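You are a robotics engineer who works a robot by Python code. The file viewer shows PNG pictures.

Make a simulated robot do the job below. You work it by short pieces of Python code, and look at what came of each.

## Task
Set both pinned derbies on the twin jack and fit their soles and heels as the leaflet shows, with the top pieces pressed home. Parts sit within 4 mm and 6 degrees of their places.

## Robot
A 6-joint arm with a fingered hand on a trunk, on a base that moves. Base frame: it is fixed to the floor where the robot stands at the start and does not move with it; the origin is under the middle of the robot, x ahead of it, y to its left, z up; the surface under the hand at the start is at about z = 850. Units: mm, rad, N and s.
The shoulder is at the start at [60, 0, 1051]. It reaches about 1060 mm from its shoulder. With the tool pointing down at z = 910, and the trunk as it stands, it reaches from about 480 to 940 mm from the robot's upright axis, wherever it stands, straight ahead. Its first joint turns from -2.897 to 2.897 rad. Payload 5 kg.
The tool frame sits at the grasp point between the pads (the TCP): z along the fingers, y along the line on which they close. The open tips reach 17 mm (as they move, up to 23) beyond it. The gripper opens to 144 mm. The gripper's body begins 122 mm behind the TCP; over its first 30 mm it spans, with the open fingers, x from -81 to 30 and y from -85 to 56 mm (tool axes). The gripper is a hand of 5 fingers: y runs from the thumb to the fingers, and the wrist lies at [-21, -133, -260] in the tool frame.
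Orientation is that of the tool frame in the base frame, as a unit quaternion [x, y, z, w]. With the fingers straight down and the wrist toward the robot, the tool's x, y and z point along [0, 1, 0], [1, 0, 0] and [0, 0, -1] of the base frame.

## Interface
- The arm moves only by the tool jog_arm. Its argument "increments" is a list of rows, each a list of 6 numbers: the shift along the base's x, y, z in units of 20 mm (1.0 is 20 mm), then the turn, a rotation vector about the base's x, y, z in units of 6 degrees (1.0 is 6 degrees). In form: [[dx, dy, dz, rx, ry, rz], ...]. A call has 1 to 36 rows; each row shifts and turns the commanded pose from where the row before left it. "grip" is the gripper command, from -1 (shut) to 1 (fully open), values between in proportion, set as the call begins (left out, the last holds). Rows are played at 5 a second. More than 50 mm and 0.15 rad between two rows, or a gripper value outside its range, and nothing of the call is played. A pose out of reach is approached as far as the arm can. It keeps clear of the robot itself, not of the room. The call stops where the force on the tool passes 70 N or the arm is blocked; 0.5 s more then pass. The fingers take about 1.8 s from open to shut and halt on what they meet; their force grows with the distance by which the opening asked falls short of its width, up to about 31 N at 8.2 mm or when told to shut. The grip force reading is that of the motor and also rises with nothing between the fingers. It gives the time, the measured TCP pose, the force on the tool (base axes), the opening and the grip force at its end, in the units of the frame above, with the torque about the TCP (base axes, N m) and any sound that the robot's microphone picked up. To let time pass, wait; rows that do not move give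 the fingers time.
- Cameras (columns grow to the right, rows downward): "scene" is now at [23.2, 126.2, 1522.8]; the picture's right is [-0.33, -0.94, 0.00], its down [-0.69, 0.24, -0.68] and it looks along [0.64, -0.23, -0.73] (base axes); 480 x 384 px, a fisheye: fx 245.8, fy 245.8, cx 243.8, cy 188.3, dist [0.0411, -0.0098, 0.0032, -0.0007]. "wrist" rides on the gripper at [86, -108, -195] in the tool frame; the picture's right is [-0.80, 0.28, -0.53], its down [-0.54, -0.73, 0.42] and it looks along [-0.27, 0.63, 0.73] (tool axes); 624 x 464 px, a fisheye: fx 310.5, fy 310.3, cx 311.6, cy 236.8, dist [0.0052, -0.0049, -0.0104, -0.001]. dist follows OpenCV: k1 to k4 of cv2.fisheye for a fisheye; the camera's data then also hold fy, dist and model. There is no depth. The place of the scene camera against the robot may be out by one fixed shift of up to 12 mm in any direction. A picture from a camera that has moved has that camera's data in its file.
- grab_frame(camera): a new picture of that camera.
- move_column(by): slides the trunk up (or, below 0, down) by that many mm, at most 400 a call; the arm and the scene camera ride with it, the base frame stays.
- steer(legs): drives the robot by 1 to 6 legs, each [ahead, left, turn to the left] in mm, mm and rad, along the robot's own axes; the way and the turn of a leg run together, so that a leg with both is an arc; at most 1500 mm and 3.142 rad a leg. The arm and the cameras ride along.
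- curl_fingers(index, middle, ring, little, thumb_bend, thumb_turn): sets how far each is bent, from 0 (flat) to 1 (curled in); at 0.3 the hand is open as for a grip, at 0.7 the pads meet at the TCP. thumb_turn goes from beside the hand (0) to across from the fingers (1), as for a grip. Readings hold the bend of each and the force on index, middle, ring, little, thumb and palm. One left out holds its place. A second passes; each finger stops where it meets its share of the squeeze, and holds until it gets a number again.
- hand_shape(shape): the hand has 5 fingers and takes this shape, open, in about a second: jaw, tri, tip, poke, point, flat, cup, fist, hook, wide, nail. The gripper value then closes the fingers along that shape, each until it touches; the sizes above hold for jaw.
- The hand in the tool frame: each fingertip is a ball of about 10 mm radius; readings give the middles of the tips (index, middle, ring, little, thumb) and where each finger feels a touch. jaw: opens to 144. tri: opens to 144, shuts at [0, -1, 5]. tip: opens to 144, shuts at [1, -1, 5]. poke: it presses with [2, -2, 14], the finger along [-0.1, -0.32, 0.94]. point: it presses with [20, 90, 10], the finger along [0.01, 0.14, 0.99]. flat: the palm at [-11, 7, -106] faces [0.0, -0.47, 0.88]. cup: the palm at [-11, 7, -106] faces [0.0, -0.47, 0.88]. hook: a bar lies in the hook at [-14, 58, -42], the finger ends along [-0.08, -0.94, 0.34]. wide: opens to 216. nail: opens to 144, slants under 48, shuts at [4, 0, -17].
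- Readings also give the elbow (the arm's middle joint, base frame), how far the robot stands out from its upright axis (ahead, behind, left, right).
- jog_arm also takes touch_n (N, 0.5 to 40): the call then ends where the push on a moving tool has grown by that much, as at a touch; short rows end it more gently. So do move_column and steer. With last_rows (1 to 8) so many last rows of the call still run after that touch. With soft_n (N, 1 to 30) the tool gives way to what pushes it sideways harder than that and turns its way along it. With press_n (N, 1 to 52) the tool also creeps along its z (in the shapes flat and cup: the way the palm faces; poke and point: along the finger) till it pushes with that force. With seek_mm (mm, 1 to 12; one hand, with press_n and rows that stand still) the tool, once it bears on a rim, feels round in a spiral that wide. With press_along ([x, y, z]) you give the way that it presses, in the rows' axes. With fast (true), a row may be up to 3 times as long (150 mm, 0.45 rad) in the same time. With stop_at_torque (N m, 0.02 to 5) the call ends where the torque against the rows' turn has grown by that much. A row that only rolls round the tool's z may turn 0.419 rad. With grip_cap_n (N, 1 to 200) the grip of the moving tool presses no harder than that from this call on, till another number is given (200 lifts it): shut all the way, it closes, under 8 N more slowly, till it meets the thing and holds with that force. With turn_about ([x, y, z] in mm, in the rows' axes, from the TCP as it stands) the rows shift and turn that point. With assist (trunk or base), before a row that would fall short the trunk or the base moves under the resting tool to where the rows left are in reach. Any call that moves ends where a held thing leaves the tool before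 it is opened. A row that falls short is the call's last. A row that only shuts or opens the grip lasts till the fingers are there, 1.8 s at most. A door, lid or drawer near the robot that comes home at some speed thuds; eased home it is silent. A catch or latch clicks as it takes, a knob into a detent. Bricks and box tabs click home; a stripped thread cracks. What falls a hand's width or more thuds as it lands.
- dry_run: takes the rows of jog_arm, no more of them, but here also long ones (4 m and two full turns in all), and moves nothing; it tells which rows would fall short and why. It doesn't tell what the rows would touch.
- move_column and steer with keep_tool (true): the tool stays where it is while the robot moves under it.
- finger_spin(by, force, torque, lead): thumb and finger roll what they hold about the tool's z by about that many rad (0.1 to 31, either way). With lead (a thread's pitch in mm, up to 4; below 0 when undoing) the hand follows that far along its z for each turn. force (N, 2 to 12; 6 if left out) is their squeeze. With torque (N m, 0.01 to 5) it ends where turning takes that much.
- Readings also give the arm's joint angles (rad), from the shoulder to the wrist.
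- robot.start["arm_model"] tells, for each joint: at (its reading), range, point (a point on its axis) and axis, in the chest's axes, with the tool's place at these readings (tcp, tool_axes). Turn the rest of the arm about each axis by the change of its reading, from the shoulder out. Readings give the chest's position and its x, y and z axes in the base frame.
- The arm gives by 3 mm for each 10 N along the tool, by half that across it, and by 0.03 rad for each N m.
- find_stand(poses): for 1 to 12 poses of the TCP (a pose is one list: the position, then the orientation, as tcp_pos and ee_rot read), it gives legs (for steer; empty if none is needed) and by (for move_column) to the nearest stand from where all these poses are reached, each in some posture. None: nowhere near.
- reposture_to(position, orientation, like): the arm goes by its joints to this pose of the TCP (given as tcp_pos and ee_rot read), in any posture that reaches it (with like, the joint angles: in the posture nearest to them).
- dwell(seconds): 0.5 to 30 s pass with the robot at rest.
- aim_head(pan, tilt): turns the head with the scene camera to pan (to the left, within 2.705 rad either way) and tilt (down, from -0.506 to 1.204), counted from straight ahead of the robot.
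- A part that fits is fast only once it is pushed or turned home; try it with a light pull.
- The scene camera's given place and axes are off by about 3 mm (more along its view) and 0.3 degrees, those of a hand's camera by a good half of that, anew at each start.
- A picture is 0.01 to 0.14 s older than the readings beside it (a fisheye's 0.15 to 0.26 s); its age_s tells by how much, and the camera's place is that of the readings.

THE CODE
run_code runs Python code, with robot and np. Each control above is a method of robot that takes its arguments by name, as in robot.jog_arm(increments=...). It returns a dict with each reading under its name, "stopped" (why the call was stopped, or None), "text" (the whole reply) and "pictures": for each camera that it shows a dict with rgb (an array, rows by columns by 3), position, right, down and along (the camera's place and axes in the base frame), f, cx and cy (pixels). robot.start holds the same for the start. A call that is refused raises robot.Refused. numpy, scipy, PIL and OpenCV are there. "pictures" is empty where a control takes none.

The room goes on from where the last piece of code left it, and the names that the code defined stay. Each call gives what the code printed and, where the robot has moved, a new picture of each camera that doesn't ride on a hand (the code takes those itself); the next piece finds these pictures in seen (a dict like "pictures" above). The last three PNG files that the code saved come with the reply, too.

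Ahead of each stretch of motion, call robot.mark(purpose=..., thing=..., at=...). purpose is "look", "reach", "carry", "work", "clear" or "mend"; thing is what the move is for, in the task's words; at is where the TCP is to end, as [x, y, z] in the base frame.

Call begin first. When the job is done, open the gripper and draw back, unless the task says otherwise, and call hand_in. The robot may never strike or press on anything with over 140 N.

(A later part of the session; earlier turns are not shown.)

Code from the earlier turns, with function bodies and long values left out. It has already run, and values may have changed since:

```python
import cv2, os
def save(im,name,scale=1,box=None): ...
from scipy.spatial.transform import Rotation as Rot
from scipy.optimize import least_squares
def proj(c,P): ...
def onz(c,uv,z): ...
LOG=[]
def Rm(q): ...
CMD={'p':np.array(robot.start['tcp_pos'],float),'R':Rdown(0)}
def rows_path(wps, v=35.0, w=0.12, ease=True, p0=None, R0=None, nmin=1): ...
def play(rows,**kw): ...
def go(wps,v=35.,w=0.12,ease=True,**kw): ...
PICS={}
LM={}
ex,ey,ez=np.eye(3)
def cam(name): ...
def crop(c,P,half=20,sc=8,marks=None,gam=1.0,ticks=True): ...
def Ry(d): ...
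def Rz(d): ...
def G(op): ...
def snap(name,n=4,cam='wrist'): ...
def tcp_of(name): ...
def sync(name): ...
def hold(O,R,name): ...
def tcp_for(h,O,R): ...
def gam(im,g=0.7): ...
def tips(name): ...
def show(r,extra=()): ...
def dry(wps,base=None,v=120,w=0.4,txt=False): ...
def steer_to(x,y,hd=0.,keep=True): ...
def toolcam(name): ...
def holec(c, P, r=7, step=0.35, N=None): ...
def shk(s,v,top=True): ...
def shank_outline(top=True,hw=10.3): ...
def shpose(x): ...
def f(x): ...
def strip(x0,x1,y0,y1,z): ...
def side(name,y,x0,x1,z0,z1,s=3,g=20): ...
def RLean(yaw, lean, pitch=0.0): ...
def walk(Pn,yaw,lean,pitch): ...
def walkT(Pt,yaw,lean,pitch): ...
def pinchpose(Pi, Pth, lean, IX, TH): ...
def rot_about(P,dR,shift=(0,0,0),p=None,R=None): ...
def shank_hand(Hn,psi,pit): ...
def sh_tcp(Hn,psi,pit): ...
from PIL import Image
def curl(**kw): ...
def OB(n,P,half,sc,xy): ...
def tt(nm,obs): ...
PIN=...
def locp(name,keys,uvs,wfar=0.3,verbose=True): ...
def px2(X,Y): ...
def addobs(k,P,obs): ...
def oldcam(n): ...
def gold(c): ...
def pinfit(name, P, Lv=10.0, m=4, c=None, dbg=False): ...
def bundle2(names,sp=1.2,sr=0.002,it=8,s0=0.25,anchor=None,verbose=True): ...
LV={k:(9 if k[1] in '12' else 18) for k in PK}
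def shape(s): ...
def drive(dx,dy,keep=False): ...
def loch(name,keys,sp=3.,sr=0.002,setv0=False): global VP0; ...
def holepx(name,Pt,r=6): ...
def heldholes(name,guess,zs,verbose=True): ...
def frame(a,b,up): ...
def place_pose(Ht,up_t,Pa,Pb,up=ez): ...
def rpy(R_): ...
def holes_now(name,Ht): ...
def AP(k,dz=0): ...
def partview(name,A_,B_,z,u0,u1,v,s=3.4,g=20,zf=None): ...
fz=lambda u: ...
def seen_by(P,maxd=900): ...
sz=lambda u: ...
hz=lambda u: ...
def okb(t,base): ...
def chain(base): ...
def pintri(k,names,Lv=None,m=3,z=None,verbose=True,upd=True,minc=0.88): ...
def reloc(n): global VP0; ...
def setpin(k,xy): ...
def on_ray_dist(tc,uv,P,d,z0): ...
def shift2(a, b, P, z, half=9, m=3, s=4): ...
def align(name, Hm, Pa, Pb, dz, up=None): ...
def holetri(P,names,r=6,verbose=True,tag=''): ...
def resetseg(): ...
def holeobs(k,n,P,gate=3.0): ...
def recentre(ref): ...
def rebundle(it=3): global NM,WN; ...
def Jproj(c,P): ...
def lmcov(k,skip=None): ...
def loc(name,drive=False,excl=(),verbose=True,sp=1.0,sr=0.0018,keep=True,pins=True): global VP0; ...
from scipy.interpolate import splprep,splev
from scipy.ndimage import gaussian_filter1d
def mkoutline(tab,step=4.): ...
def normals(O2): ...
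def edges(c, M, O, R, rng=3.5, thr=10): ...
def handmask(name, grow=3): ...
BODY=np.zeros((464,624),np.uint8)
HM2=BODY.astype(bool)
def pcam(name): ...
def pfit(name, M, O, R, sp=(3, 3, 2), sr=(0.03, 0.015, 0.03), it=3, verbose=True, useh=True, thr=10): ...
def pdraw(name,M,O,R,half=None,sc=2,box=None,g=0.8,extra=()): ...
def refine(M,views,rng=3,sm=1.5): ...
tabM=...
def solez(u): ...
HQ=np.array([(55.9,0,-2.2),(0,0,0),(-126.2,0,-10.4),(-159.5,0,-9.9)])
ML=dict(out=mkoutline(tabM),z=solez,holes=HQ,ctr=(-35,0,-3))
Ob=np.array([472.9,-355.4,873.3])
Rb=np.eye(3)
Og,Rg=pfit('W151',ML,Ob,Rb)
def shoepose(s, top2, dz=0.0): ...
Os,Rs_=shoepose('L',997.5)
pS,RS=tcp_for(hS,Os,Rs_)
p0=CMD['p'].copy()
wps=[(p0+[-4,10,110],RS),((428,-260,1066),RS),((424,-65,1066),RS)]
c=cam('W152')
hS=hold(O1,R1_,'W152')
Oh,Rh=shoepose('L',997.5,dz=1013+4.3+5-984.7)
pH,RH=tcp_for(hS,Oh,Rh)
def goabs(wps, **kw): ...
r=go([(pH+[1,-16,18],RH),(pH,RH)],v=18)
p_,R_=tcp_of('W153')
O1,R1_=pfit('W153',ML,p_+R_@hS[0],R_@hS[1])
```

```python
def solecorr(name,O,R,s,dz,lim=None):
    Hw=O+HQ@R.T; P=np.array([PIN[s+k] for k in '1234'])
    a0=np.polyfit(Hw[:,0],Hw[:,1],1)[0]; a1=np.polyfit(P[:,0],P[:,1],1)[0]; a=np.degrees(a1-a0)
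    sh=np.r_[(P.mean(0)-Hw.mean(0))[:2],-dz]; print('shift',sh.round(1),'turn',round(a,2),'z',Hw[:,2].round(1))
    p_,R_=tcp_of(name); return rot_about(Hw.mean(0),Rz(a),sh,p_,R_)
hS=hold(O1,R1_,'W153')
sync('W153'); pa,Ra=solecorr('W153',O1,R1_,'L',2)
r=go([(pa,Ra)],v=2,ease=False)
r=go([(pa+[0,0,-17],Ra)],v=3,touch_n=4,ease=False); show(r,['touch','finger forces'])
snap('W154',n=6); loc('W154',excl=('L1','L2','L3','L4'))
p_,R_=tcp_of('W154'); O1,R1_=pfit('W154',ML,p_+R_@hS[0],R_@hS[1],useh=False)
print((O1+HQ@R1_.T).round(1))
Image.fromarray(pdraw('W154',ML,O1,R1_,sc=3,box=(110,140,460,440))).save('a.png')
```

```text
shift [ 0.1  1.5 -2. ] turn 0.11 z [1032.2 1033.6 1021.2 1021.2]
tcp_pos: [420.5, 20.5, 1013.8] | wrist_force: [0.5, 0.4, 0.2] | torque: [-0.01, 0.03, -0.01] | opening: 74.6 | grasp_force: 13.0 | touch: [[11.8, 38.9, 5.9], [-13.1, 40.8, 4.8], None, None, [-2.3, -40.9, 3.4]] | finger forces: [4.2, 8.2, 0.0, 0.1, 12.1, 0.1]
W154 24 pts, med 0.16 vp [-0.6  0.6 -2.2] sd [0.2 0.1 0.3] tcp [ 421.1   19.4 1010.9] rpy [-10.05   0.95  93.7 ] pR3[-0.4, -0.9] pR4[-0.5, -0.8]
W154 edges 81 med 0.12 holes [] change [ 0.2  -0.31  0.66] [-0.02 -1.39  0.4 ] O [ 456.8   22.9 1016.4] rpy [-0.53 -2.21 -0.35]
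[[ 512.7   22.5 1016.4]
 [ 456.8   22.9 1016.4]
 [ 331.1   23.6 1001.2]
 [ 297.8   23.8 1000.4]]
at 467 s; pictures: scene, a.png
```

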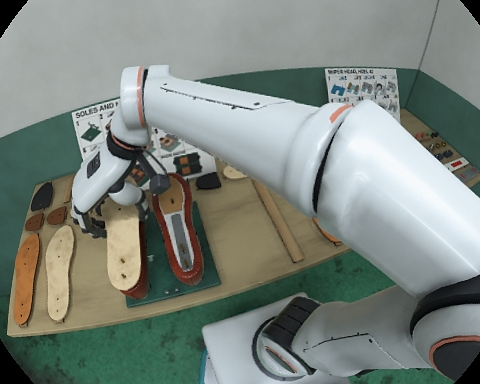

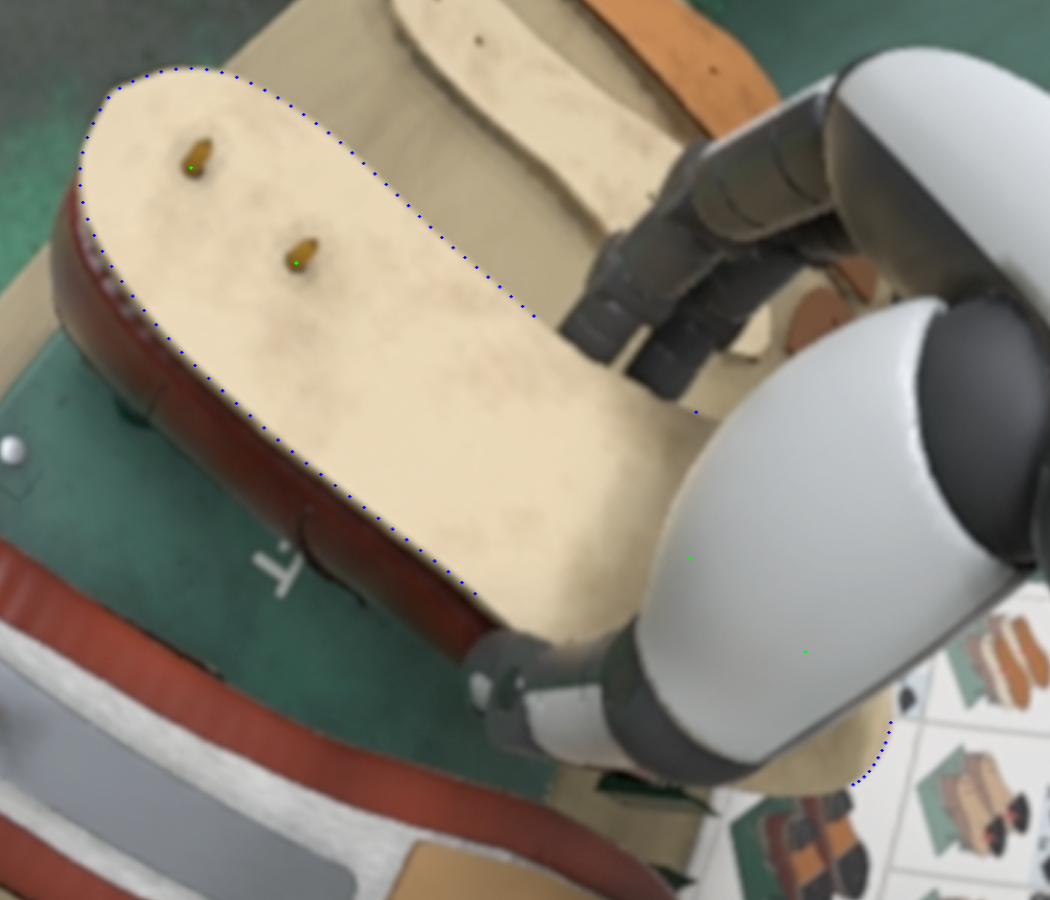

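```python
hS=hold(O1,R1_,'W154')
sync('W154')
pe,Re=rot_about([315,24,1000],Ry(0.9),(-0.3,0,-17.5))
r=go([(pe,Re)],v=3,touch_n=5,ease=False); show(r,['touch','finger forces'])
snap('W155',n=6); loc('W155',excl=('L1','L2','L3','L4'))
p_,R_=tcp_of('W155'); O1,R1_=pfit('W155',ML,p_+R_@hS[0],R_@hS[1],useh=False); O1,R1_=pfit('W155',ML,O1,R1_,useh=False)
print((O1+HQ@R1_.T).round(1))
Image.fromarray(pdraw('W155',ML,O1,R1_,sc=3,box=(110,140,460,440))).save('a.png')
```

```text
tcp_pos: [419.7, 19.3, 994.4] | wrist_force: [-0.3, -0.5, 3.5] | torque: [-0.01, 0.01, -0.01] | opening: 74.9 | grasp_force: 13.0 | touch: [[11.0, 39.1, 5.6], [-12.8, 40.9, 4.1], None, None, [-2.6, -41.4, 4.2]] | finger forces: [4.1, 8.5, 0.1, 0.0, 12.4, 0.0]
W155 20 pts, med 0.22 vp [0.9 0.  0. ] sd [0.2 0.1 0.3] tcp [420.8  18.8 993.6] rpy [-9.54  0.87 93.7 ] pR3[-0.5, -1.3] pR4[-0.3, -1.0]
W155 edges 81 med 0.09 holes [] change [-0.17  0.16 -0.06] [ 0.34  0.4  -0.26] O [456.3  22.3 998.6] rpy [-0.14 -1.31 -0.62]
W155 edges 80 med 0.09 holes [] change [ 0.04 -0.02  0.03] [-0.03  0.04  0.02] O [456.4  22.3 998.6] rpy [-0.17 -1.27 -0.6 ]
[[512.3  21.7 997.6]
 [456.4  22.3 998.6]
 [330.4  23.6 985.4]
 [297.1  23.9 985.2]]
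at 469 s; pictures: scene, a.png
```

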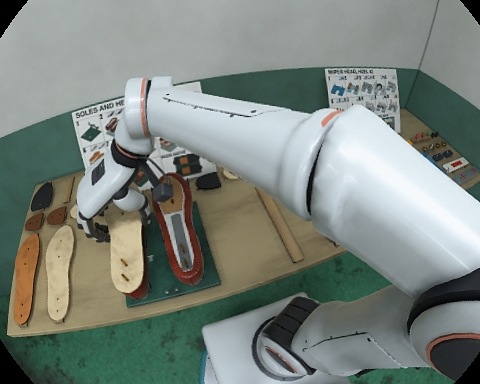

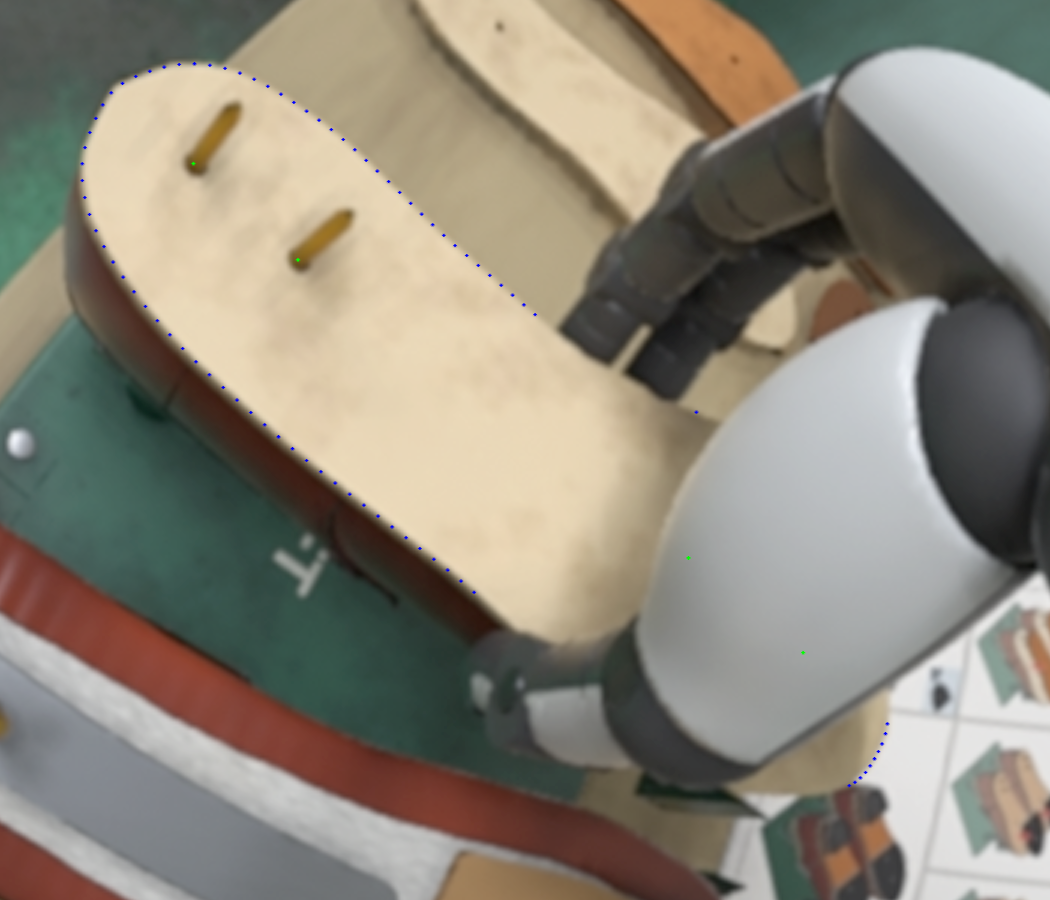

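```python
robot.mark(purpose='clear',thing='midsole on the left shoe',at=[470,50,1055])
sync('W155'); p0=CMD['p'].copy(); Rs=RLean(95.5,7,0)
r=play(np.vstack([np.zeros((1,6)),rows_path([(p0+[0,0,30],CMD['R']),(p0+[55,15,62],Rs)],v=22)]),grip=G(98),grip_cap_n=200); show(r,['touch'])
snap('W156',n=6)
for k in('L1','L2'): LV[k]=4
loc('W156')
MR=dict(out=ML['out'][::-1]*[1,-1],z=solez,holes=HQ,ctr=(-35,0,-3))
OL,RL=pfit('W156',ML,O1,R1_,useh=False)
Image.fromarray(pdraw('W156',ML,OL,RL,extra=[(AP(k),AP(k,-7)) for k in('L1','L2')])).save('a.png')
```

```text
tcp_pos: [476.5, 35.5, 1054.8] | wrist_force: [0.3, 0.5, -0.6] | torque: [-0.02, 0.05, -0.03] | opening: 96.9 | grasp_force: 0.0
W156 25 pts, med 0.19 vp [-0.7  0.3 -0.6] sd [0.2 0.1 0.2] tcp [ 475.9   35.1 1053.9] rpy [-6.73  0.15 95.58] pL2[-0.0, 0.1] pL1[-0.5, -0.5] pR2[-1.3, -1.2] pL3[0.0, 0.1] pL4[-0.1, -0.2] pR3[0.2, -0.3]
W156 edges 131 med 0.07 holes [] change [ 0.12  0.08 -0.34] [0.19 0.15 0.2 ] O [456.5  22.5 998.2] rpy [ 0.01 -1.11 -0.4 ]
at 472 s; pictures: scene, a.png
```

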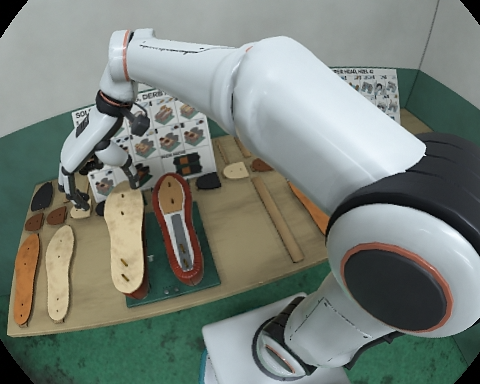

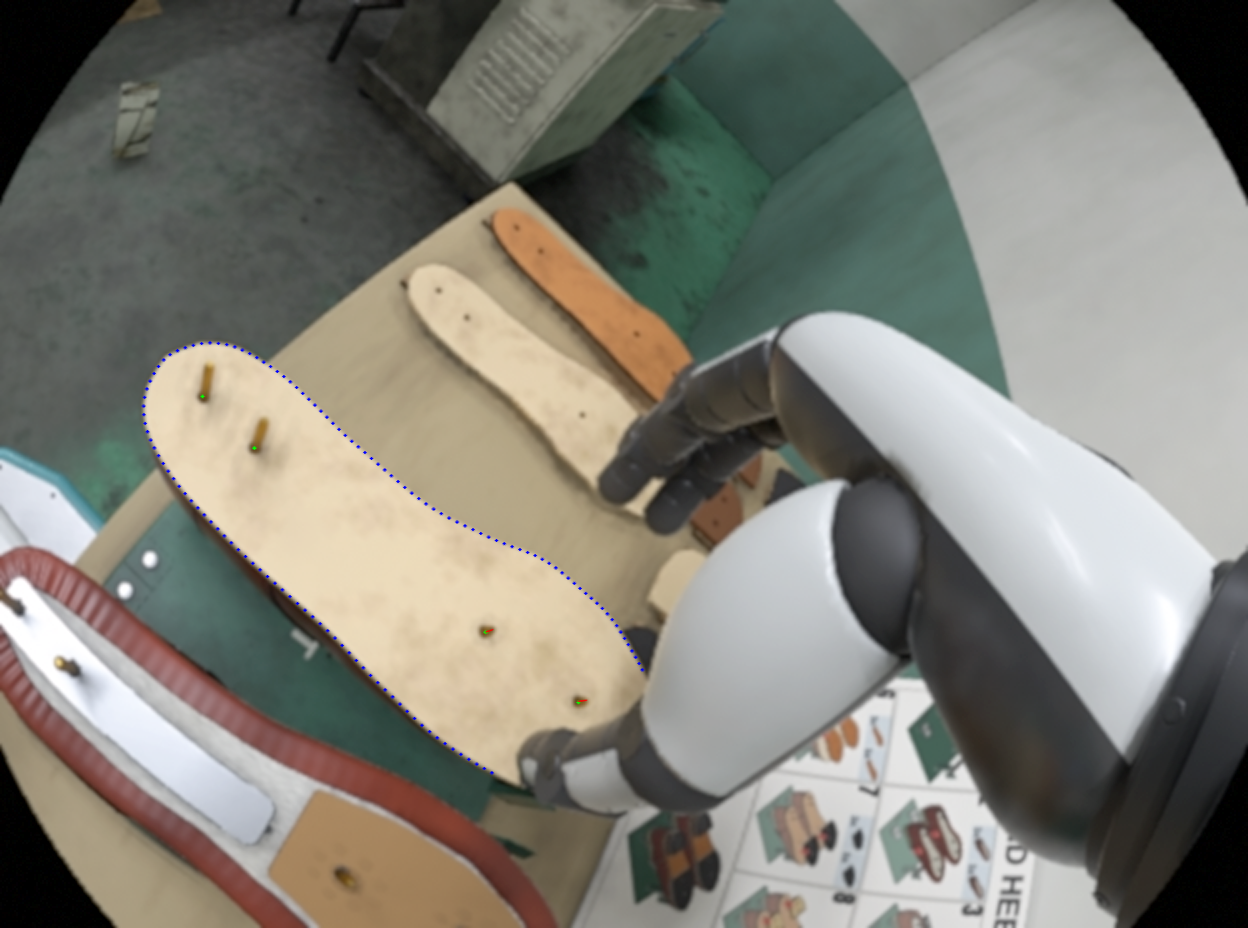

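```python
for k in ['R1','R2','R3','R4']: pintri(k,['W139','W144','W145','W148','W149','W152','W153','W155','W156'])
def icmds():
    out=[];p=None
    for rows,kw,r in LOG:
        reset=r['stopped'] or any(k in kw for k in('press_n','soft_n','steer'))
        if p is None or reset: p=np.array(r['tcp_pos'],float); R_=Rm(r['ee_rot'])
        else:
            for row in rows: p=p+row[:3]*20; R_=Rot.from_rotvec(row[3:]*np.radians(6)).as_matrix()@R_
        out.append((r['clock'],p.copy(),R_.copy(),np.sum(rows[-3:],0)[:3]*20))
    return out
IC=icmds()
for n in ['W%d'%i for i in list(range(122,131))+list(range(134,157))]:
    ck=PICS[n]['r']['clock']; m=[x for x in IC if abs(x[0]-ck)<1e-6]
    if m: p_,R_=tcp_of(n); print(n,(p_-m[-1][1]).round(1),np.degrees(Rot.from_matrix(R_@m[-1][2].T).as_rotvec()).round(2),'last',m[-1][3].round(0))
```

```text
R1 [ 512.5  -97.1 1000.5] -> [ 512.4  -97.4 1001. ] sd [0.2 0.2 0.5] W139[-0.5, -0.3] W144[-0.2, -0.1] W148[-1.2, -0.5] W149[-0.4, 0.3]
R2 [ 456.4  -97.4 1001. ] -> [ 456.6  -97.5 1002.3] sd [0.2 0.1 0.4] W139[-1.5, 0.2] W144[0.4, 0.1] W145[-1.1, -0.6] W148[-1.3, -0.5] W149[-0.4, 0.5] W153[0.0, -0.0] W156[-0.7, -0.6]
R3 [ 330.3  -97.2 1010.4] -> [ 330.6  -97.4 1010.7] sd [0.1 0.1 0.4] W144[-0.2, 0.1] W145[-0.2, -0.0] W148[-0.0, 0.6] W152[0.1, -0.3] W153[0.2, -0.1] W155[-0.1, -0.6] W156[0.3, 0.2]
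R4 [ 297.1  -97.2 1010. ] -> [ 297.7  -97.2 1010.3] sd [0.1 0.1 0.5] W139[-0.6, -0.2] W149[1.2, -1.7] W152[-0.8, 1.5] W153[0.1, 0.0] W155[0.5, -0.2]
W122 [ 1.4 -1.1  0.7] [-0.1  -0.17  0.02] last [0. 0. 0.]
W123 [0.  0.2 0.2] [ 0.12  0.04 -0.55] last [ 16.   5. -40.]
W124 [ 0.7 -0.3  1.4] [-0.03  0.3   0.09] last [  0.   0. -10.]
W125 [ 0.4 -0.7  1. ] [-0.1   0.32  0.12] last [0. 0. 0.]
W126 [-0.6  0.2  1.4] [ 0.08 -0.34 -0.1 ] last [-69. -42.  -4.]
W127 [ 0.4 -0.1  0.3] [ 0.01 -0.35  0.21] last [  2. -29. -18.]
W128 [-0.5  0.3  0.2] [-0.02 -0.04  0.07] last [ 0.  0. -6.]
W129 [-0.5  1.  -0.3] [-0.17 -0.15  0.1 ] last [ 0.  0. 20.]
W130 [-0.   0.2  0.4] [-0.04 -0.17 -0.04] last [0. 0. 0.]
W134 [-0.1  0.7 -3.8] [-0.01  0.15  0.01] last [ 0.  0. 12.]
W135 [ 1.   1.1 -3.5] [ 0.27  0.1  -0.02] last [  0. -36. -14.]
W136 [0.4 0.2 0. ] [-0.04  0.09  0.07] last [ 0.  0. -7.]
W137 [ 1.1 -0.4 -0.6] [-0.03  0.09  0.07] last [ 0.  0. -8.]
W138 [-0.   0.3  2.2] [-0.02  0.09  0.26] last [ 0.  0. -8.]
W139 [-1.4  0.5 -0.3] [-0.04  0.1   0.19] last [ 0.  0. 46.]
W140 [-0.4 -1.2 -1.1] [ 0.29 -0.09 -0.26] last [ 18.   2. -17.]
W141 [-0.2 -1.3 -0.4] [ 0.28  0.1  -0.31] last [ 6.  0. -6.]
W142 [ 0.1 -0.8 -1.8] [-0.01 -0.03 -0.24] last [ 0.  0. -8.]
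W143 [ 0.7 -1.2 -1.8] [ 0.15 -0.01 -0.26] last [0. 0. 0.]
W144 [ 0.2  1.1 -2.4] [-0.24  0.22  0.12] last [-19.  83.   3.]
W145 [ 2.1 -2.5 -1.9] [-0.39  0.16 -0.22] last [-27.  20. -19.]
W146 [ 1.3 -2.2 -2.2] [-0.29  0.27 -0.35] last [-1.  4. -2.]
W147 [ 0.6 -0.6 -1.3] [ 0.04 -0.02  0.  ] last [ 0.  0. -5.]
W148 [-0.   0.3 -0.9] [ 0.26 -0.07 -0.01] last [ 12. -16.  36.]
W149 [ 0.5 -0.5  1. ] [ 0.23 -0.2  -0.18] last [ -9. -42. -66.]
W150 [ 1.2  0.9 -0.7] [-0.4   0.09 -0.35] last [ -5.  -0. -24.]
W151 [ 1.3  2.3 -3.1] [-1.31  0.3  -0.55] last [0. 0. 0.]
W152 [ 1.9  4.6 -2.7] [-1.16  0.43 -0.63] last [-2. 75.  0.]
W153 [ 1.8  3.2 -4. ] [-1.36  0.46 -0.83] last [ -1.  26. -21.]
W154 [ 1.9  3.4 -3.6] [-1.2   0.5  -0.91] last [ 0.  0. -8.]
W155 [ 1.7  2.8 -1.7] [-1.17  0.11 -0.9 ] last [-0.  0. -8.]
W156 [ 1.9  4.1 -3.4] [-1.39  0.33 -0.77] last [37. 10. 21.]
at 472 s; pictures: none, as the robot has not moved
```

```python
for rows,kw,r in LOG[-12:]:
    print(r['clock'],len(rows),np.round(np.sum(rows,0)*[20,20,20,6,6,6],1).tolist(),kw,r['tcp_pos'],rpy(Rm(r['ee_rot'])),r['stopped'],r['text'].split('\n')[-1][:150])
```

```text
450.4 6 [12.0, -16.0, 36.6, 0.0, 0.0, 0.0] {'grip': 0.0, 'grip_cap_n': 200} [491.7, 6.1, 1047.0] [-8.86 -1.16 92.85] None head pan, tilt: [-0.342, 0.82]
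453.7 12 [-29.2, -364.1, -115.4, -1.4, 1.9, 2.1] {'grip': 0.36111111111111116} [461.8, -359.5, 933.5] [-6.890e+00  6.000e-02  9.482e+01] None head pan, tilt: [-0.342, 0.82]
455.6 7 [-24.8, -0.9, -60.2, 0.1, 0.0, 0.2] {} [438.4, -358.2, 871.0] [-6.64  0.51 94.91] None head pan, tilt: [-0.342, 0.82]
455.8 1 [-0.2, -1.5, 2.4, 0.9, -0.3, 0.2] {} [438.4, -358.2, 871.1] [-6.64  0.51 94.91] None head pan, tilt: [-0.342, 0.82]
457.7 4 [0.0, 0.0, 0.0, 0.0, 0.0, 0.0] {'grip': -0.16666666666666663, 'grip_cap_n': 13} [438.3, -358.2, 871.1] [-6.64  0.51 94.91] None head pan, tilt: [-0.342, 0.82]
458.7 3 [0.0, 0.0, 16.0, 0.0, 0.0, 0.0] {} [439.0, -358.6, 886.3] [-6.64  0.51 94.91] None head pan, tilt: [-0.342, 0.82]
462.5 13 [-14.7, 293.4, 179.4, -0.0, -0.7, -0.4] {} [424.9, -63.0, 1066.6] [-7.33  0.5  94.22] None head pan, tilt: [-0.342, 0.82]
464.4 7 [-3.6, 81.7, -35.6, -0.1, -2.8, -0.4] {} [419.6, 18.6, 1029.3] [-10.18   1.12  93.58] None head pan, tilt: [-0.342, 0.82]
465.1 2 [0.1, 1.6, -2.0, -0.0, 0.0, 0.1] {} [420.7, 18.4, 1029.1] [-10.07   0.9   93.72] None head pan, tilt: [-0.342, 0.82]
466.8 6 [0.0, 0.0, -17.0, -0.0, -0.0, 0.0] {'touch_n': 4} [420.5, 20.5, 1013.8] [-10.07   0.9   93.72] None head pan, tilt: [-0.342, 0.82]
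468.7 7 [-0.1, 0.0, -19.2, 0.0, 0.9, -0.0] {'touch_n': 5} [419.7, 19.3, 994.4] [-9.28  0.64 93.63] None head pan, tilt: [-0.342, 0.82]
471.9 7 [55.0, 15.0, 62.0, 0.7, 2.6, 1.8] {'grip': 0.36111111111111116, 'grip_cap_n': 200} [476.5, 35.5, 1054.8] [-6.77  0.1  95.51] None head pan, tilt: [-0.342, 0.82]
at 472 s; pictures: none, as the robot has not moved
```

```python
def sync2(names):
    IC=icmds(); offs=[];dR=[]
    for n in names:
        m=[x for x in IC if abs(x[0]-PICS[n]['r']['clock'])<1e-6][-1]; p_,R_=tcp_of(n); offs.append(p_-m[1]); dR.append(Rot.from_matrix(R_@m[2].T).as_rotvec())
    CMD['p']=IC[-1][1]+np.mean(offs,0); CMD['R']=Rot.from_rotvec(np.mean(dR,0)).as_matrix()@IC[-1][2]
Z1=np.zeros((1,6))
def gop(wps,v=35.,w=0.12,ease=True,**kw): return play(np.vstack([rows_path(wps,v,w,ease),Z1]),**kw)
sync2(['W152','W153','W154','W156'])
ps=np.array([441,284.7,873.2])
robot.mark(purpose='reach',thing='midsole for the right shoe',at=ps.tolist())
wps=[((475,190,1045),Rs),((465,270,985),Rs),((460,284,930),Rs)]
print(dry(wps+[(ps,Rs)]))
r=go(wps,v=42,grip=G(100)); show(r,['fingertips'])
snap('W157',n=6); loc('W157')
Ob=np.array([472.7,281.4,873.0]); O1,R1_=pfit('W157',MR,Ob,np.eye(3))
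Image.fromarray(pdraw('W157',MR,O1,R1_)).save('a.png')
```

```text
every row is in reach
tcp_pos: [459.8, 285.4, 929.9] | wrist_force: [-0.3, -0.1, -1.2] | torque: [0.01, 0.02, 0.03] | opening: 98.9 | grasp_force: 0.0 | fingertips: [[13.3, 59.9, 5.8], [-12.4, 60.0, 5.5], [-34.9, -9.4, -78.8], [-51.6, -12.2, -87.6], [-0.1, -60.8, 3.9]]
W157 6 pts, med 0.27 vp [ 0.1 -0.5  2.5] sd [0.2 0.2 0.3] tcp [460.4 283.9 932.3] rpy [-6.750e+00  3.000e-02  9.549e+01] Lo4[0.5, -0.5]
W157 edges 114 med 0.27 holes [[0.1, 0.3], [-0.0, 0.0], [-0.1, -0.1]] change [ 0.04 -0.02 -0.57] [ 0.64 -0.16 -0.22] O [472.7 281.2 872.5] rpy [ 0.64 -0.16 -0.22]
at 474 s; pictures: scene, a.png
```

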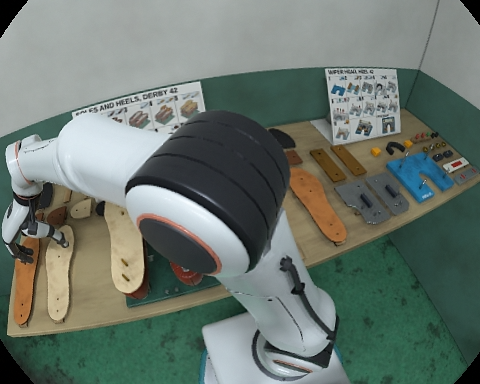

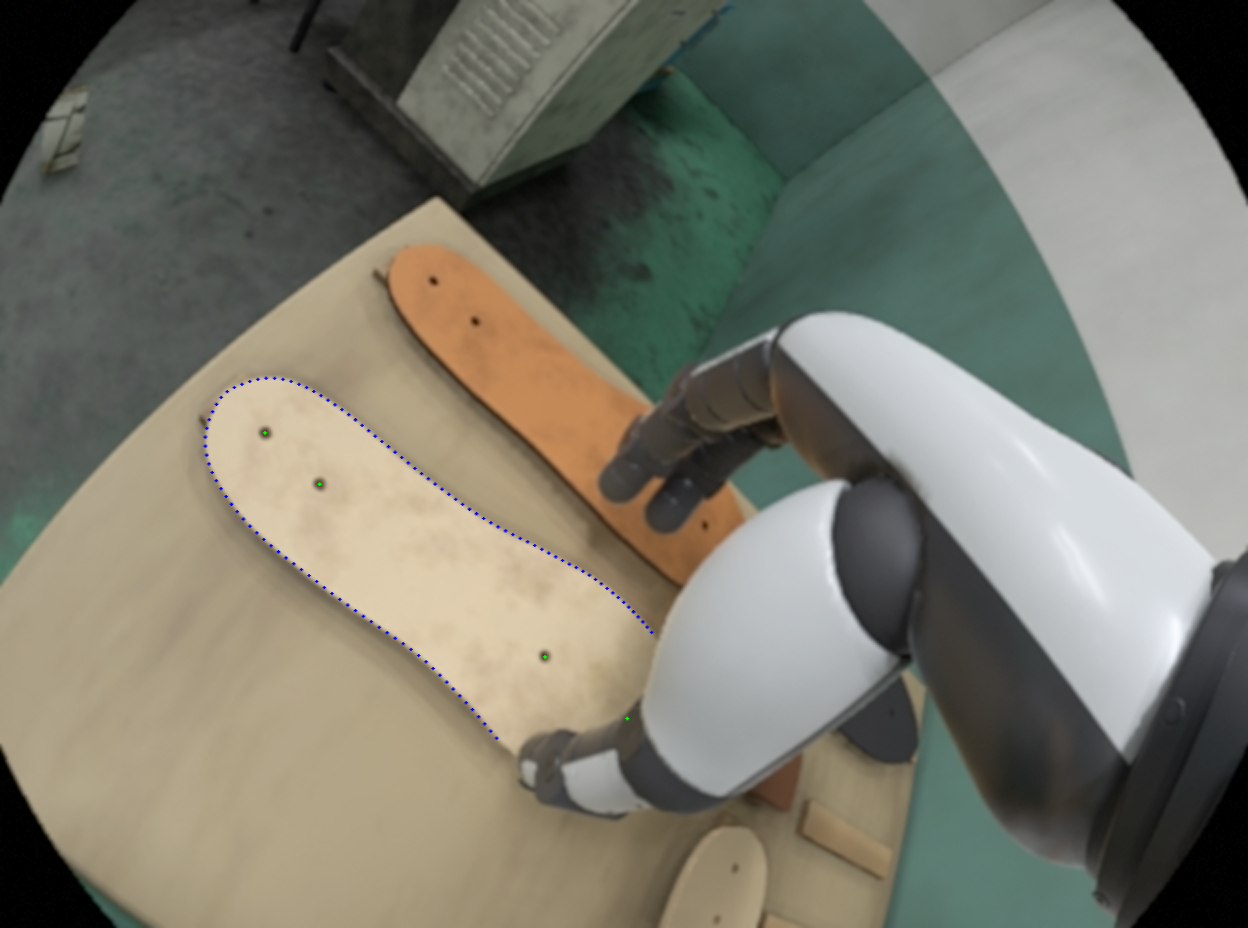

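```python
r=gop([(ps+[3,0,22],Rs),(ps+[0,0,8],Rs),(ps+[0,0,-1],Rs)],v=14); show(r,['fingertips','touch'])
snap('W158',n=6); loc('W158'); print(tips('W158')[[0,1,4]].round(1))
refine(MR,[(n,Ob,np.eye(3)) for n in('W157','W158')],rng=2)
O1,R1_=pfit('W158',MR,Ob,np.eye(3))
Image.fromarray(pdraw('W158',MR,O1,R1_,sc=3,box=(110,140,460,440))).save('a.png')
```

```text
tcp_pos: [442.1, 283.3, 873.0] | wrist_force: [0.2, -0.2, -0.2] | torque: [0.02, -0.01, 0.02] | opening: 98.9 | grasp_force: 0.1 | fingertips: [[13.3, 59.9, 5.8], [-12.4, 60.0, 5.5], [-34.9, -9.4, -78.8], [-51.6, -12.2, -87.6], [-0.1, -60.8, 3.9]]
W158 6 pts, med 0.15 vp [-0.7  0.3 -0.4] sd [0.2 0.2 0.3] tcp [441.3 283.6 872.1] rpy [-6.77 -0.19 95.5 ] 
[[423.  342.  865. ]
 [448.4 344.5 868.3]
 [447.6 223.1 868.1]]
refined 115 of 173 spread 0.08
W158 edges 83 med 0.07 holes [[0.0, 0.2], [-0.4, -0.2]] change [-0.02 -0.7   1.23] [-0.22 -0.42 -0.25] O [472.7 280.6 874.5] rpy [-0.21 -0.42 -0.25]
at 476 s; pictures: scene, a.png
```

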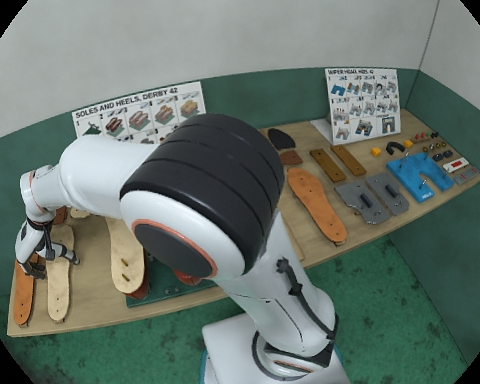

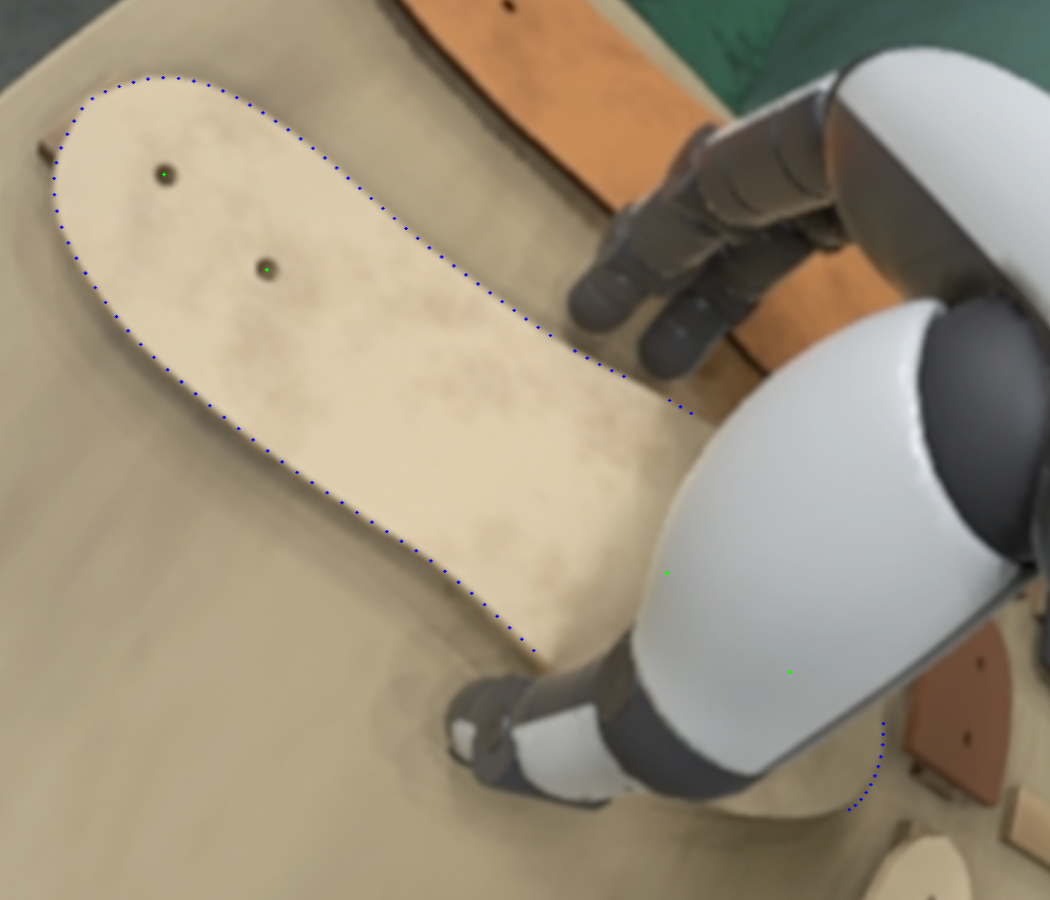

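```python
import time, inspect
r=play(np.zeros((4,6)),grip=G(60),grip_cap_n=13); show(r,['finger force','fingertips'])
print([k for k in r.keys()])
snap('W159'); loc('W159',excl=('Lm1','Lm2','Lm3','Lm4'))
Og,Rg=pfit('W159',MR,Ob,np.eye(3))
save(pdraw('W159',MR,Og,Rg),'a.png')
```

```text
tcp_pos: [442.2, 283.3, 873.2] | wrist_force: [0.2, -0.2, 0.2] | torque: [0.0, -0.02, 0.02] | opening: 76.0 | grasp_force: 13.0 | fingertips: [[12.8, 46.5, 5.6], [-12.3, 48.9, 5.9], [-34.0, -8.1, -92.3], [-51.8, -7.7, -99.0], [0.3, -49.8, 4.3]]
['stopped', 'text', 'clock', 'tcp_pos', 'ee_rot', 'wrist_force', 'mean force', 'torque', 'opening', 'grasp_force', 'shape', 'bend', 'finger forces', 'fingertips', 'touch', 'joint angles', 'elbow', "joints allow a turn about the tool's z of", 'trunk travel left (down, up)', 'robot x, y, heading', 'stands out', 'chest position', 'chest axes', 'head pan, tilt', 'pictures']
W159 4 pts, med 0.12 vp [-0.8  0.4 -0.1] sd [0.3 0.3 0.3] tcp [441.3 283.6 872.6] rpy [-6.82 -0.23 95.47] 
W159 edges 75 med 0.07 holes [[-0.0, 0.2], [-0.3, -0.1]] change [ 0.92 -0.72  0.12] [-0.06  0.12  0.43] O [473.6 280.9 873. ] rpy [-0.06  0.12  0.43]
at 478 s; pictures: scene, a.png
```

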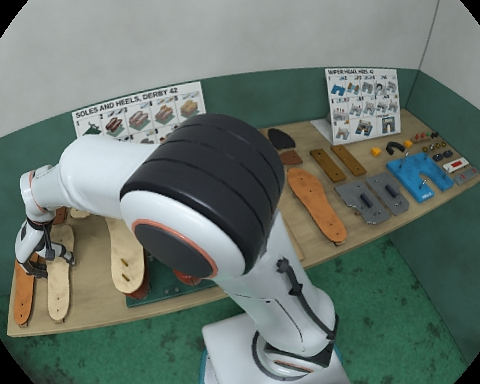

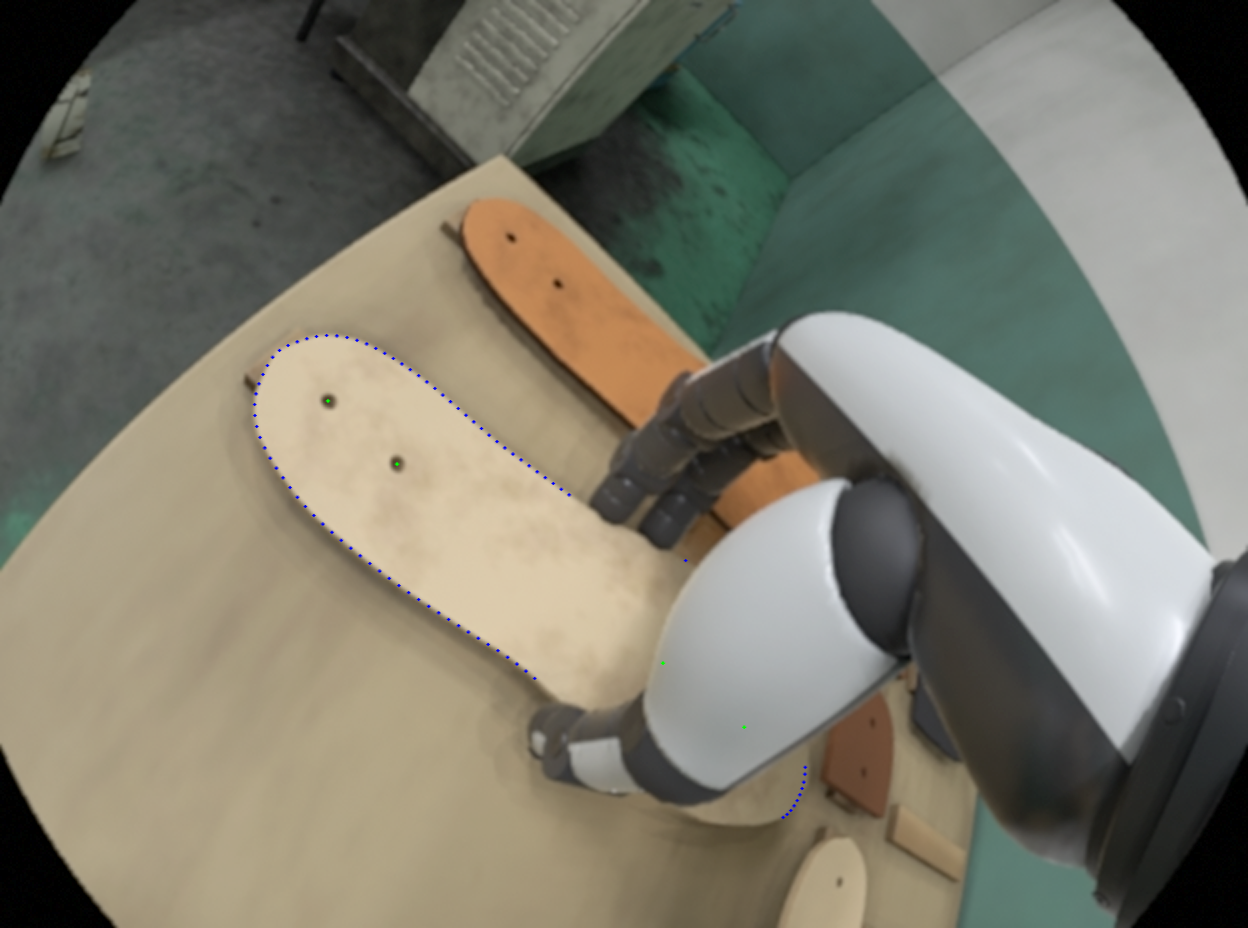

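```python
hS=hold(Og,Rg,'W159')
for k in ('Lm1','Lm2','Lm3','Lm4'): LM[k]['gone']=True
sync2(['W158','W159'])
Ot,Rt_=shoepose('R',997.8,0); pT,RT=tcp_for(hS,Ot,Rt_); print(pT.round(1),rpy(RT))
p0=CMD['p'].copy(); R0_=CMD['R'].copy()
wps=[(p0+[0,0,16],R0_),(p0+[-2,-15,110],R0_),(np.array([434,200,1052.]),RT),(np.array([430,140,1068.]),RT),(np.array([pT[0],pT[1]+45,1066.]),RT)]
print(dry(wps+[(pT+[0,0,37],RT),(pT,RT)]))
```

```text
[424.5 -94.5 996.7] [-8.   -0.19 95.  ]
every row is in reach
at 478 s; pictures: scene
```

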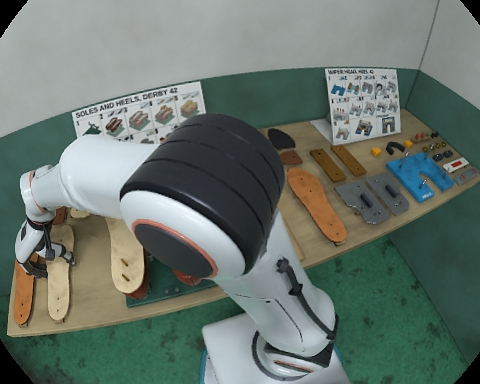

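```python
robot.mark(purpose='carry',thing='midsole for the right derby',at=pT.round(0).tolist())
rows=np.vstack([rows_path([wps[0]],v=8,ease=False),rows_path(wps[1:],v=30,p0=wps[0][0],R0=wps[0][1])]); print(len(rows))
r=play(rows); show(r,['finger forces'])
snap('W160'); loc('W160')
p_,R_=tcp_of('W160'); Oc=p_+R_@hS[0]; Rc=R_@hS[1]
Oc,Rc=pfit('W160',MR,Oc,Rc,sr=(0.03,0.05,0.03)); Oc,Rc=pfit('W160',MR,Oc,Rc)
save(pdraw('W160',MR,Oc,Rc),'a.png')
```

```text
19
tcp_pos: [422.6, -48.3, 1066.6] | wrist_force: [0.1, -0.7, -0.1] | torque: [0.01, 0.0, 0.03] | opening: 75.4 | grasp_force: 12.6 | finger forces: [4.9, 7.1, 0.1, 0.0, 11.6, 0.0]
W160 15 pts, med 0.14 vp [-0.1  0.1 -0.1] sd [0.2 0.3 0.5] tcp [ 423.7  -49.  1066.6] rpy [-8.13 -0.2  95.02] pR3[0.1, -0.3] pR4[-0.1, 0.7]
W160 edges 62 med 0.11 holes [[-0.0, 0.5], [-0.6, -0.2]] change [ 0.81 -0.21 -0.05] [-0.15  0.13  0.38] O [ 456.8  -51.9 1067.7] rpy [-0.13 -1.06  0.36]
W160 edges 61 med 0.09 holes [[0.0, 0.5], [-0.6, -0.2]] change [ 0.03  0.   -0.07] [-0.06  0.07  0.02] O [ 456.8  -51.8 1067.5] rpy [-0.19 -0.98  0.38]
at 483 s; pictures: scene, a.png
```

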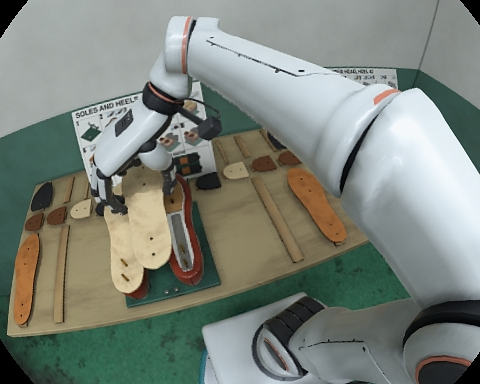

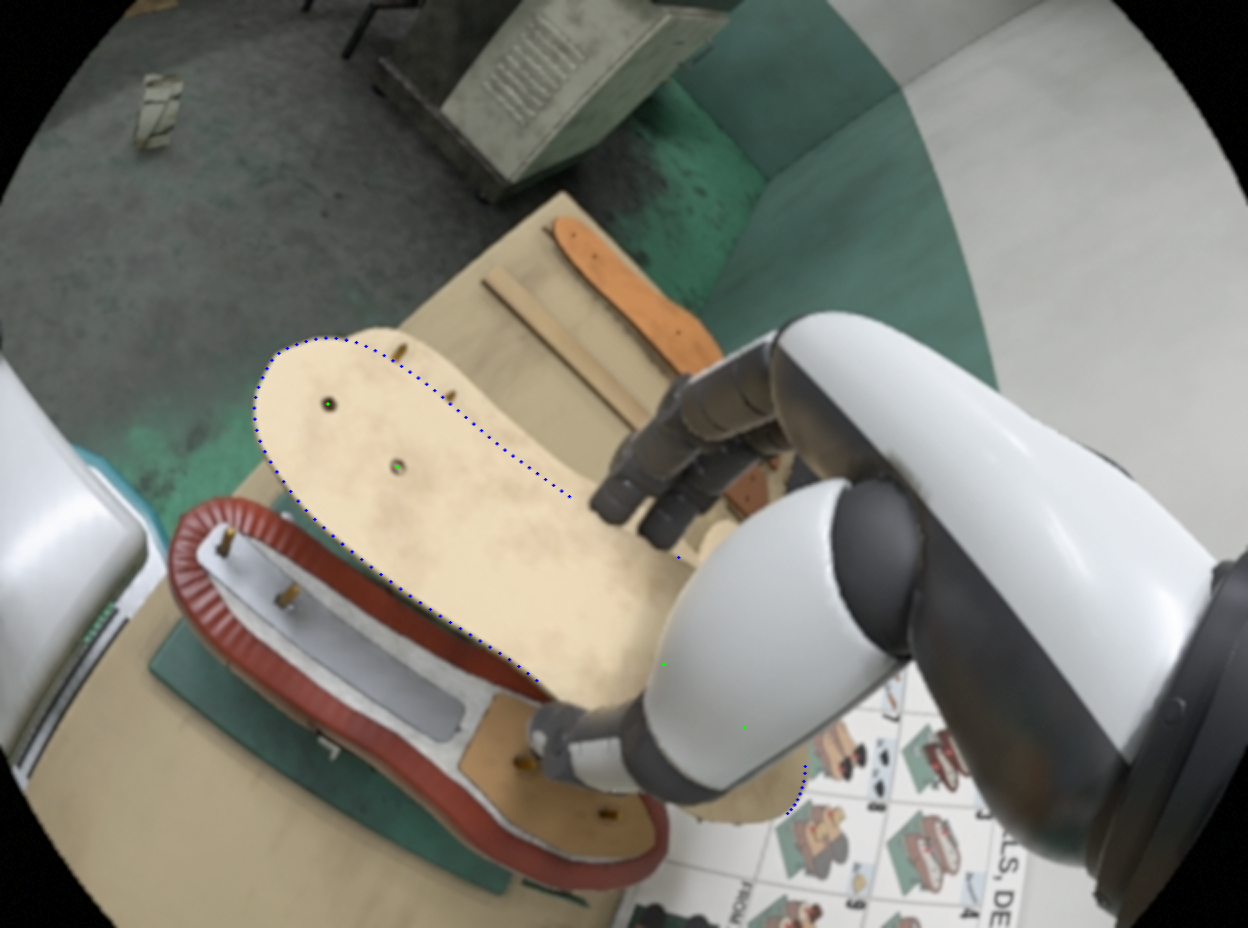

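```python
c=cam('W160')
for k in ['R1','R2','R3','R4']:
    o=pinfit('W160',AP(k),LV[k])
    print(k,LV[k],None if o is None else ((o[0]-proj(c,AP(k))).round(2),round(o[1],2),(onz(c,o[0],AP(k)[2])-AP(k)).round(1)))
hS=hold(Oc,Rc,'W160')
dzh=1013+4.3+5-984.7
Oh,Rh=shoepose('R',997.8,dzh); pH,RH=tcp_for(hS,Oh,Rh); print(pH.round(1),rpy(RH))
sync('W160')
r=gop([(np.array([pH[0],pH[1]+6,pH[2]+12]),RH),(pH,RH)],v=22); show(r)
snap('W161'); loc('W161')
p_,R_=tcp_of('W161'); Oc=p_+R_@hS[0]; Rc=R_@hS[1]
Oc,Rc=pfit('W161',MR,Oc,Rc)
tg=solecorr('W161',Oc,Rc,'R',2)
save(pdraw('W161',MR,Oc,Rc),'a.png')
```

```text
R1 9 None
R2 9 (array([-3.7 , -0.18]), np.float64(0.85), array([-3.4, -1.7,  0. ]))
R3 18 (array([-0.8 ,  0.98]), np.float64(0.98), array([-0., -1.,  0.]))
R4 18 (array([-0.32,  0.38]), np.float64(0.91), array([ 0. , -0.4,  0. ]))
[ 423.6  -94.3 1034.4] [-8.21 -0.38 94.6 ]
tcp_pos: [424.8, -93.2, 1033.6] | wrist_force: [0.9, -0.1, -0.9] | torque: [0.0, -0.05, -0.02] | opening: 75.4 | grasp_force: 12.5
W161 13 pts, med 0.09 vp [0.5 1.7 1.6] sd [0.3 0.4 0.5] tcp [ 425.8  -92.1 1035.5] rpy [-8.27 -0.46 94.99] pL3[0.5, -0.5] pL4[0.3, -0.6]
W161 edges 81 med 0.09 holes [[-0.0, -0.1], [-1.1, 0.5]] change [-0.16  0.01  0.6 ] [0.67 0.74 0.2 ] O [ 458.7  -94.8 1036.6] rpy [ 0.75 -0.36  0.54]
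shift [-2.  -2.1 -2. ] turn -0.55 z [1034.8 1036.6 1025.4 1025.7]
at 484 s; pictures: scene, a.png
```

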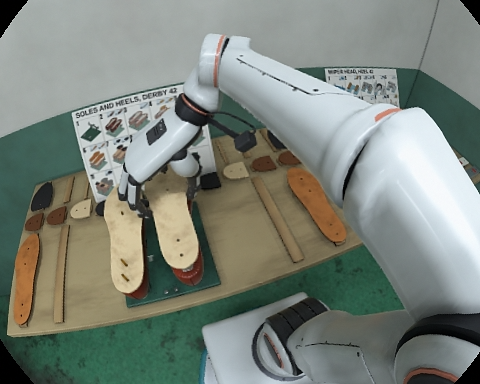

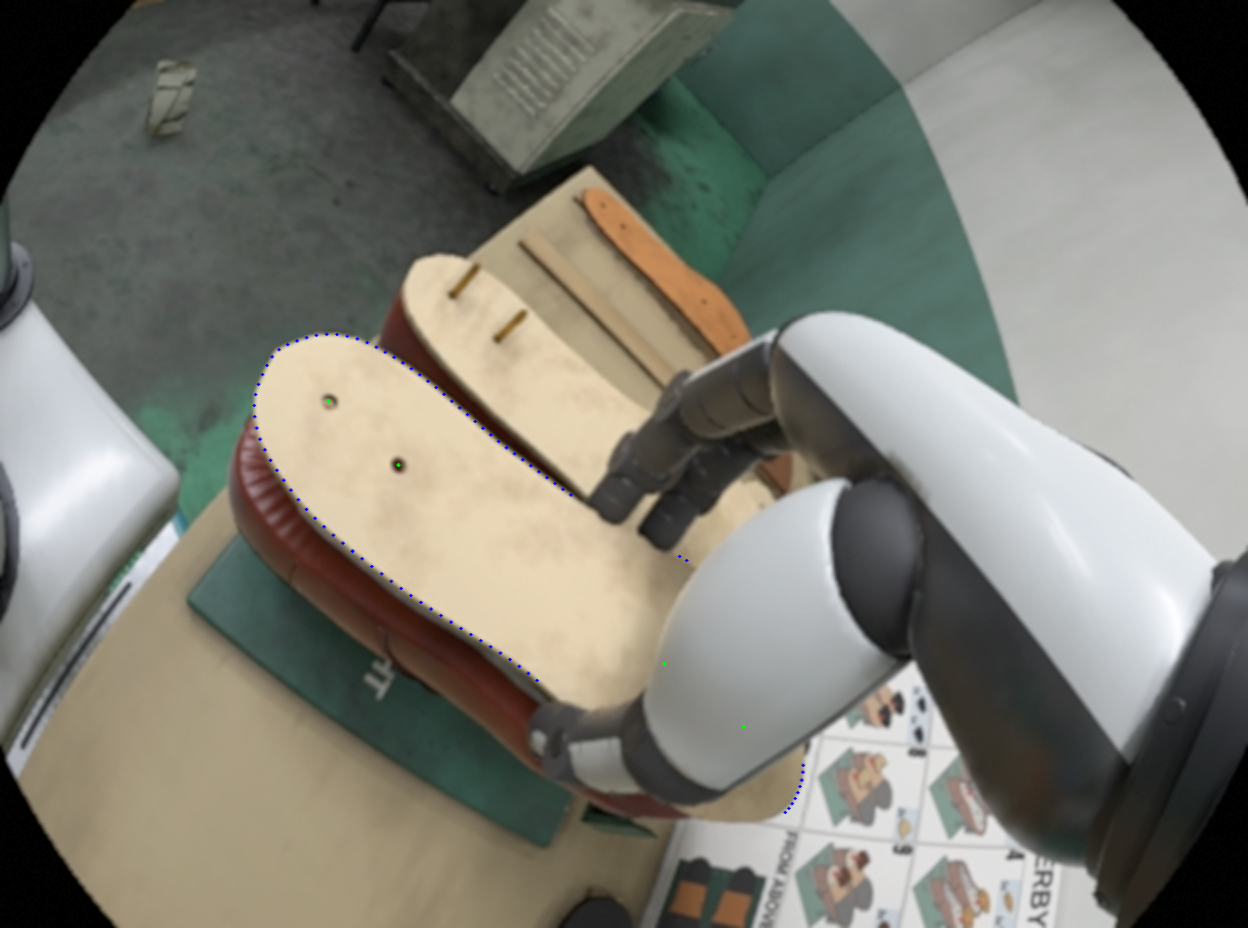

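```python
c=cam('W160')
ims=[crop(c,AP(k),half=16,sc=10,marks=[AP(k),AP(k,-9)]) for k in ['R1','R2','R3','R4']]
save(np.hstack(ims),'a.png')
h2=hold(Oc,Rc,'W161'); print(hS[0].round(2),h2[0].round(2),np.degrees(Rot.from_matrix(hS[1].T@h2[1]).as_rotvec()).round(2))
p_,R_=tcp_of('W161')
for hh in (hS,h2):
    print((p_+R_@hh[0]+HQ@(R_@hh[1]).T).round(1))
O2,R2_=pfit('W161',MR,p_+R_@hS[0],R_@hS[1],useh=False); print((O2+HQ@R2_.T).round(1))
```

```text
[-32.52  -5.73   3.67] [-32.42  -5.62   3.51] [0.67 0.74 0.2 ]
[[ 514.8  -94.6 1035.4]
 [ 458.8  -94.9 1036.5]
 [ 332.9  -95.7 1023.7]
 [ 299.6  -95.9 1023.5]]
[[ 514.6  -94.3 1034.8]
 [ 458.7  -94.8 1036.6]
 [ 332.6  -95.9 1025.4]
 [ 299.3  -96.2 1025.7]]
W161 edges 81 med 0.09 holes [] change [-0.54  0.25  0.12] [1.09 0.45 0.08] O [ 458.3  -94.7 1036.3] rpy [ 1.17 -0.65  0.42]
[[ 514.3  -94.2 1034.8]
 [ 458.3  -94.7 1036.3]
 [ 332.3  -95.4 1024.5]
 [ 299.   -95.7 1024.6]]
at 484 s; pictures: a.png
```

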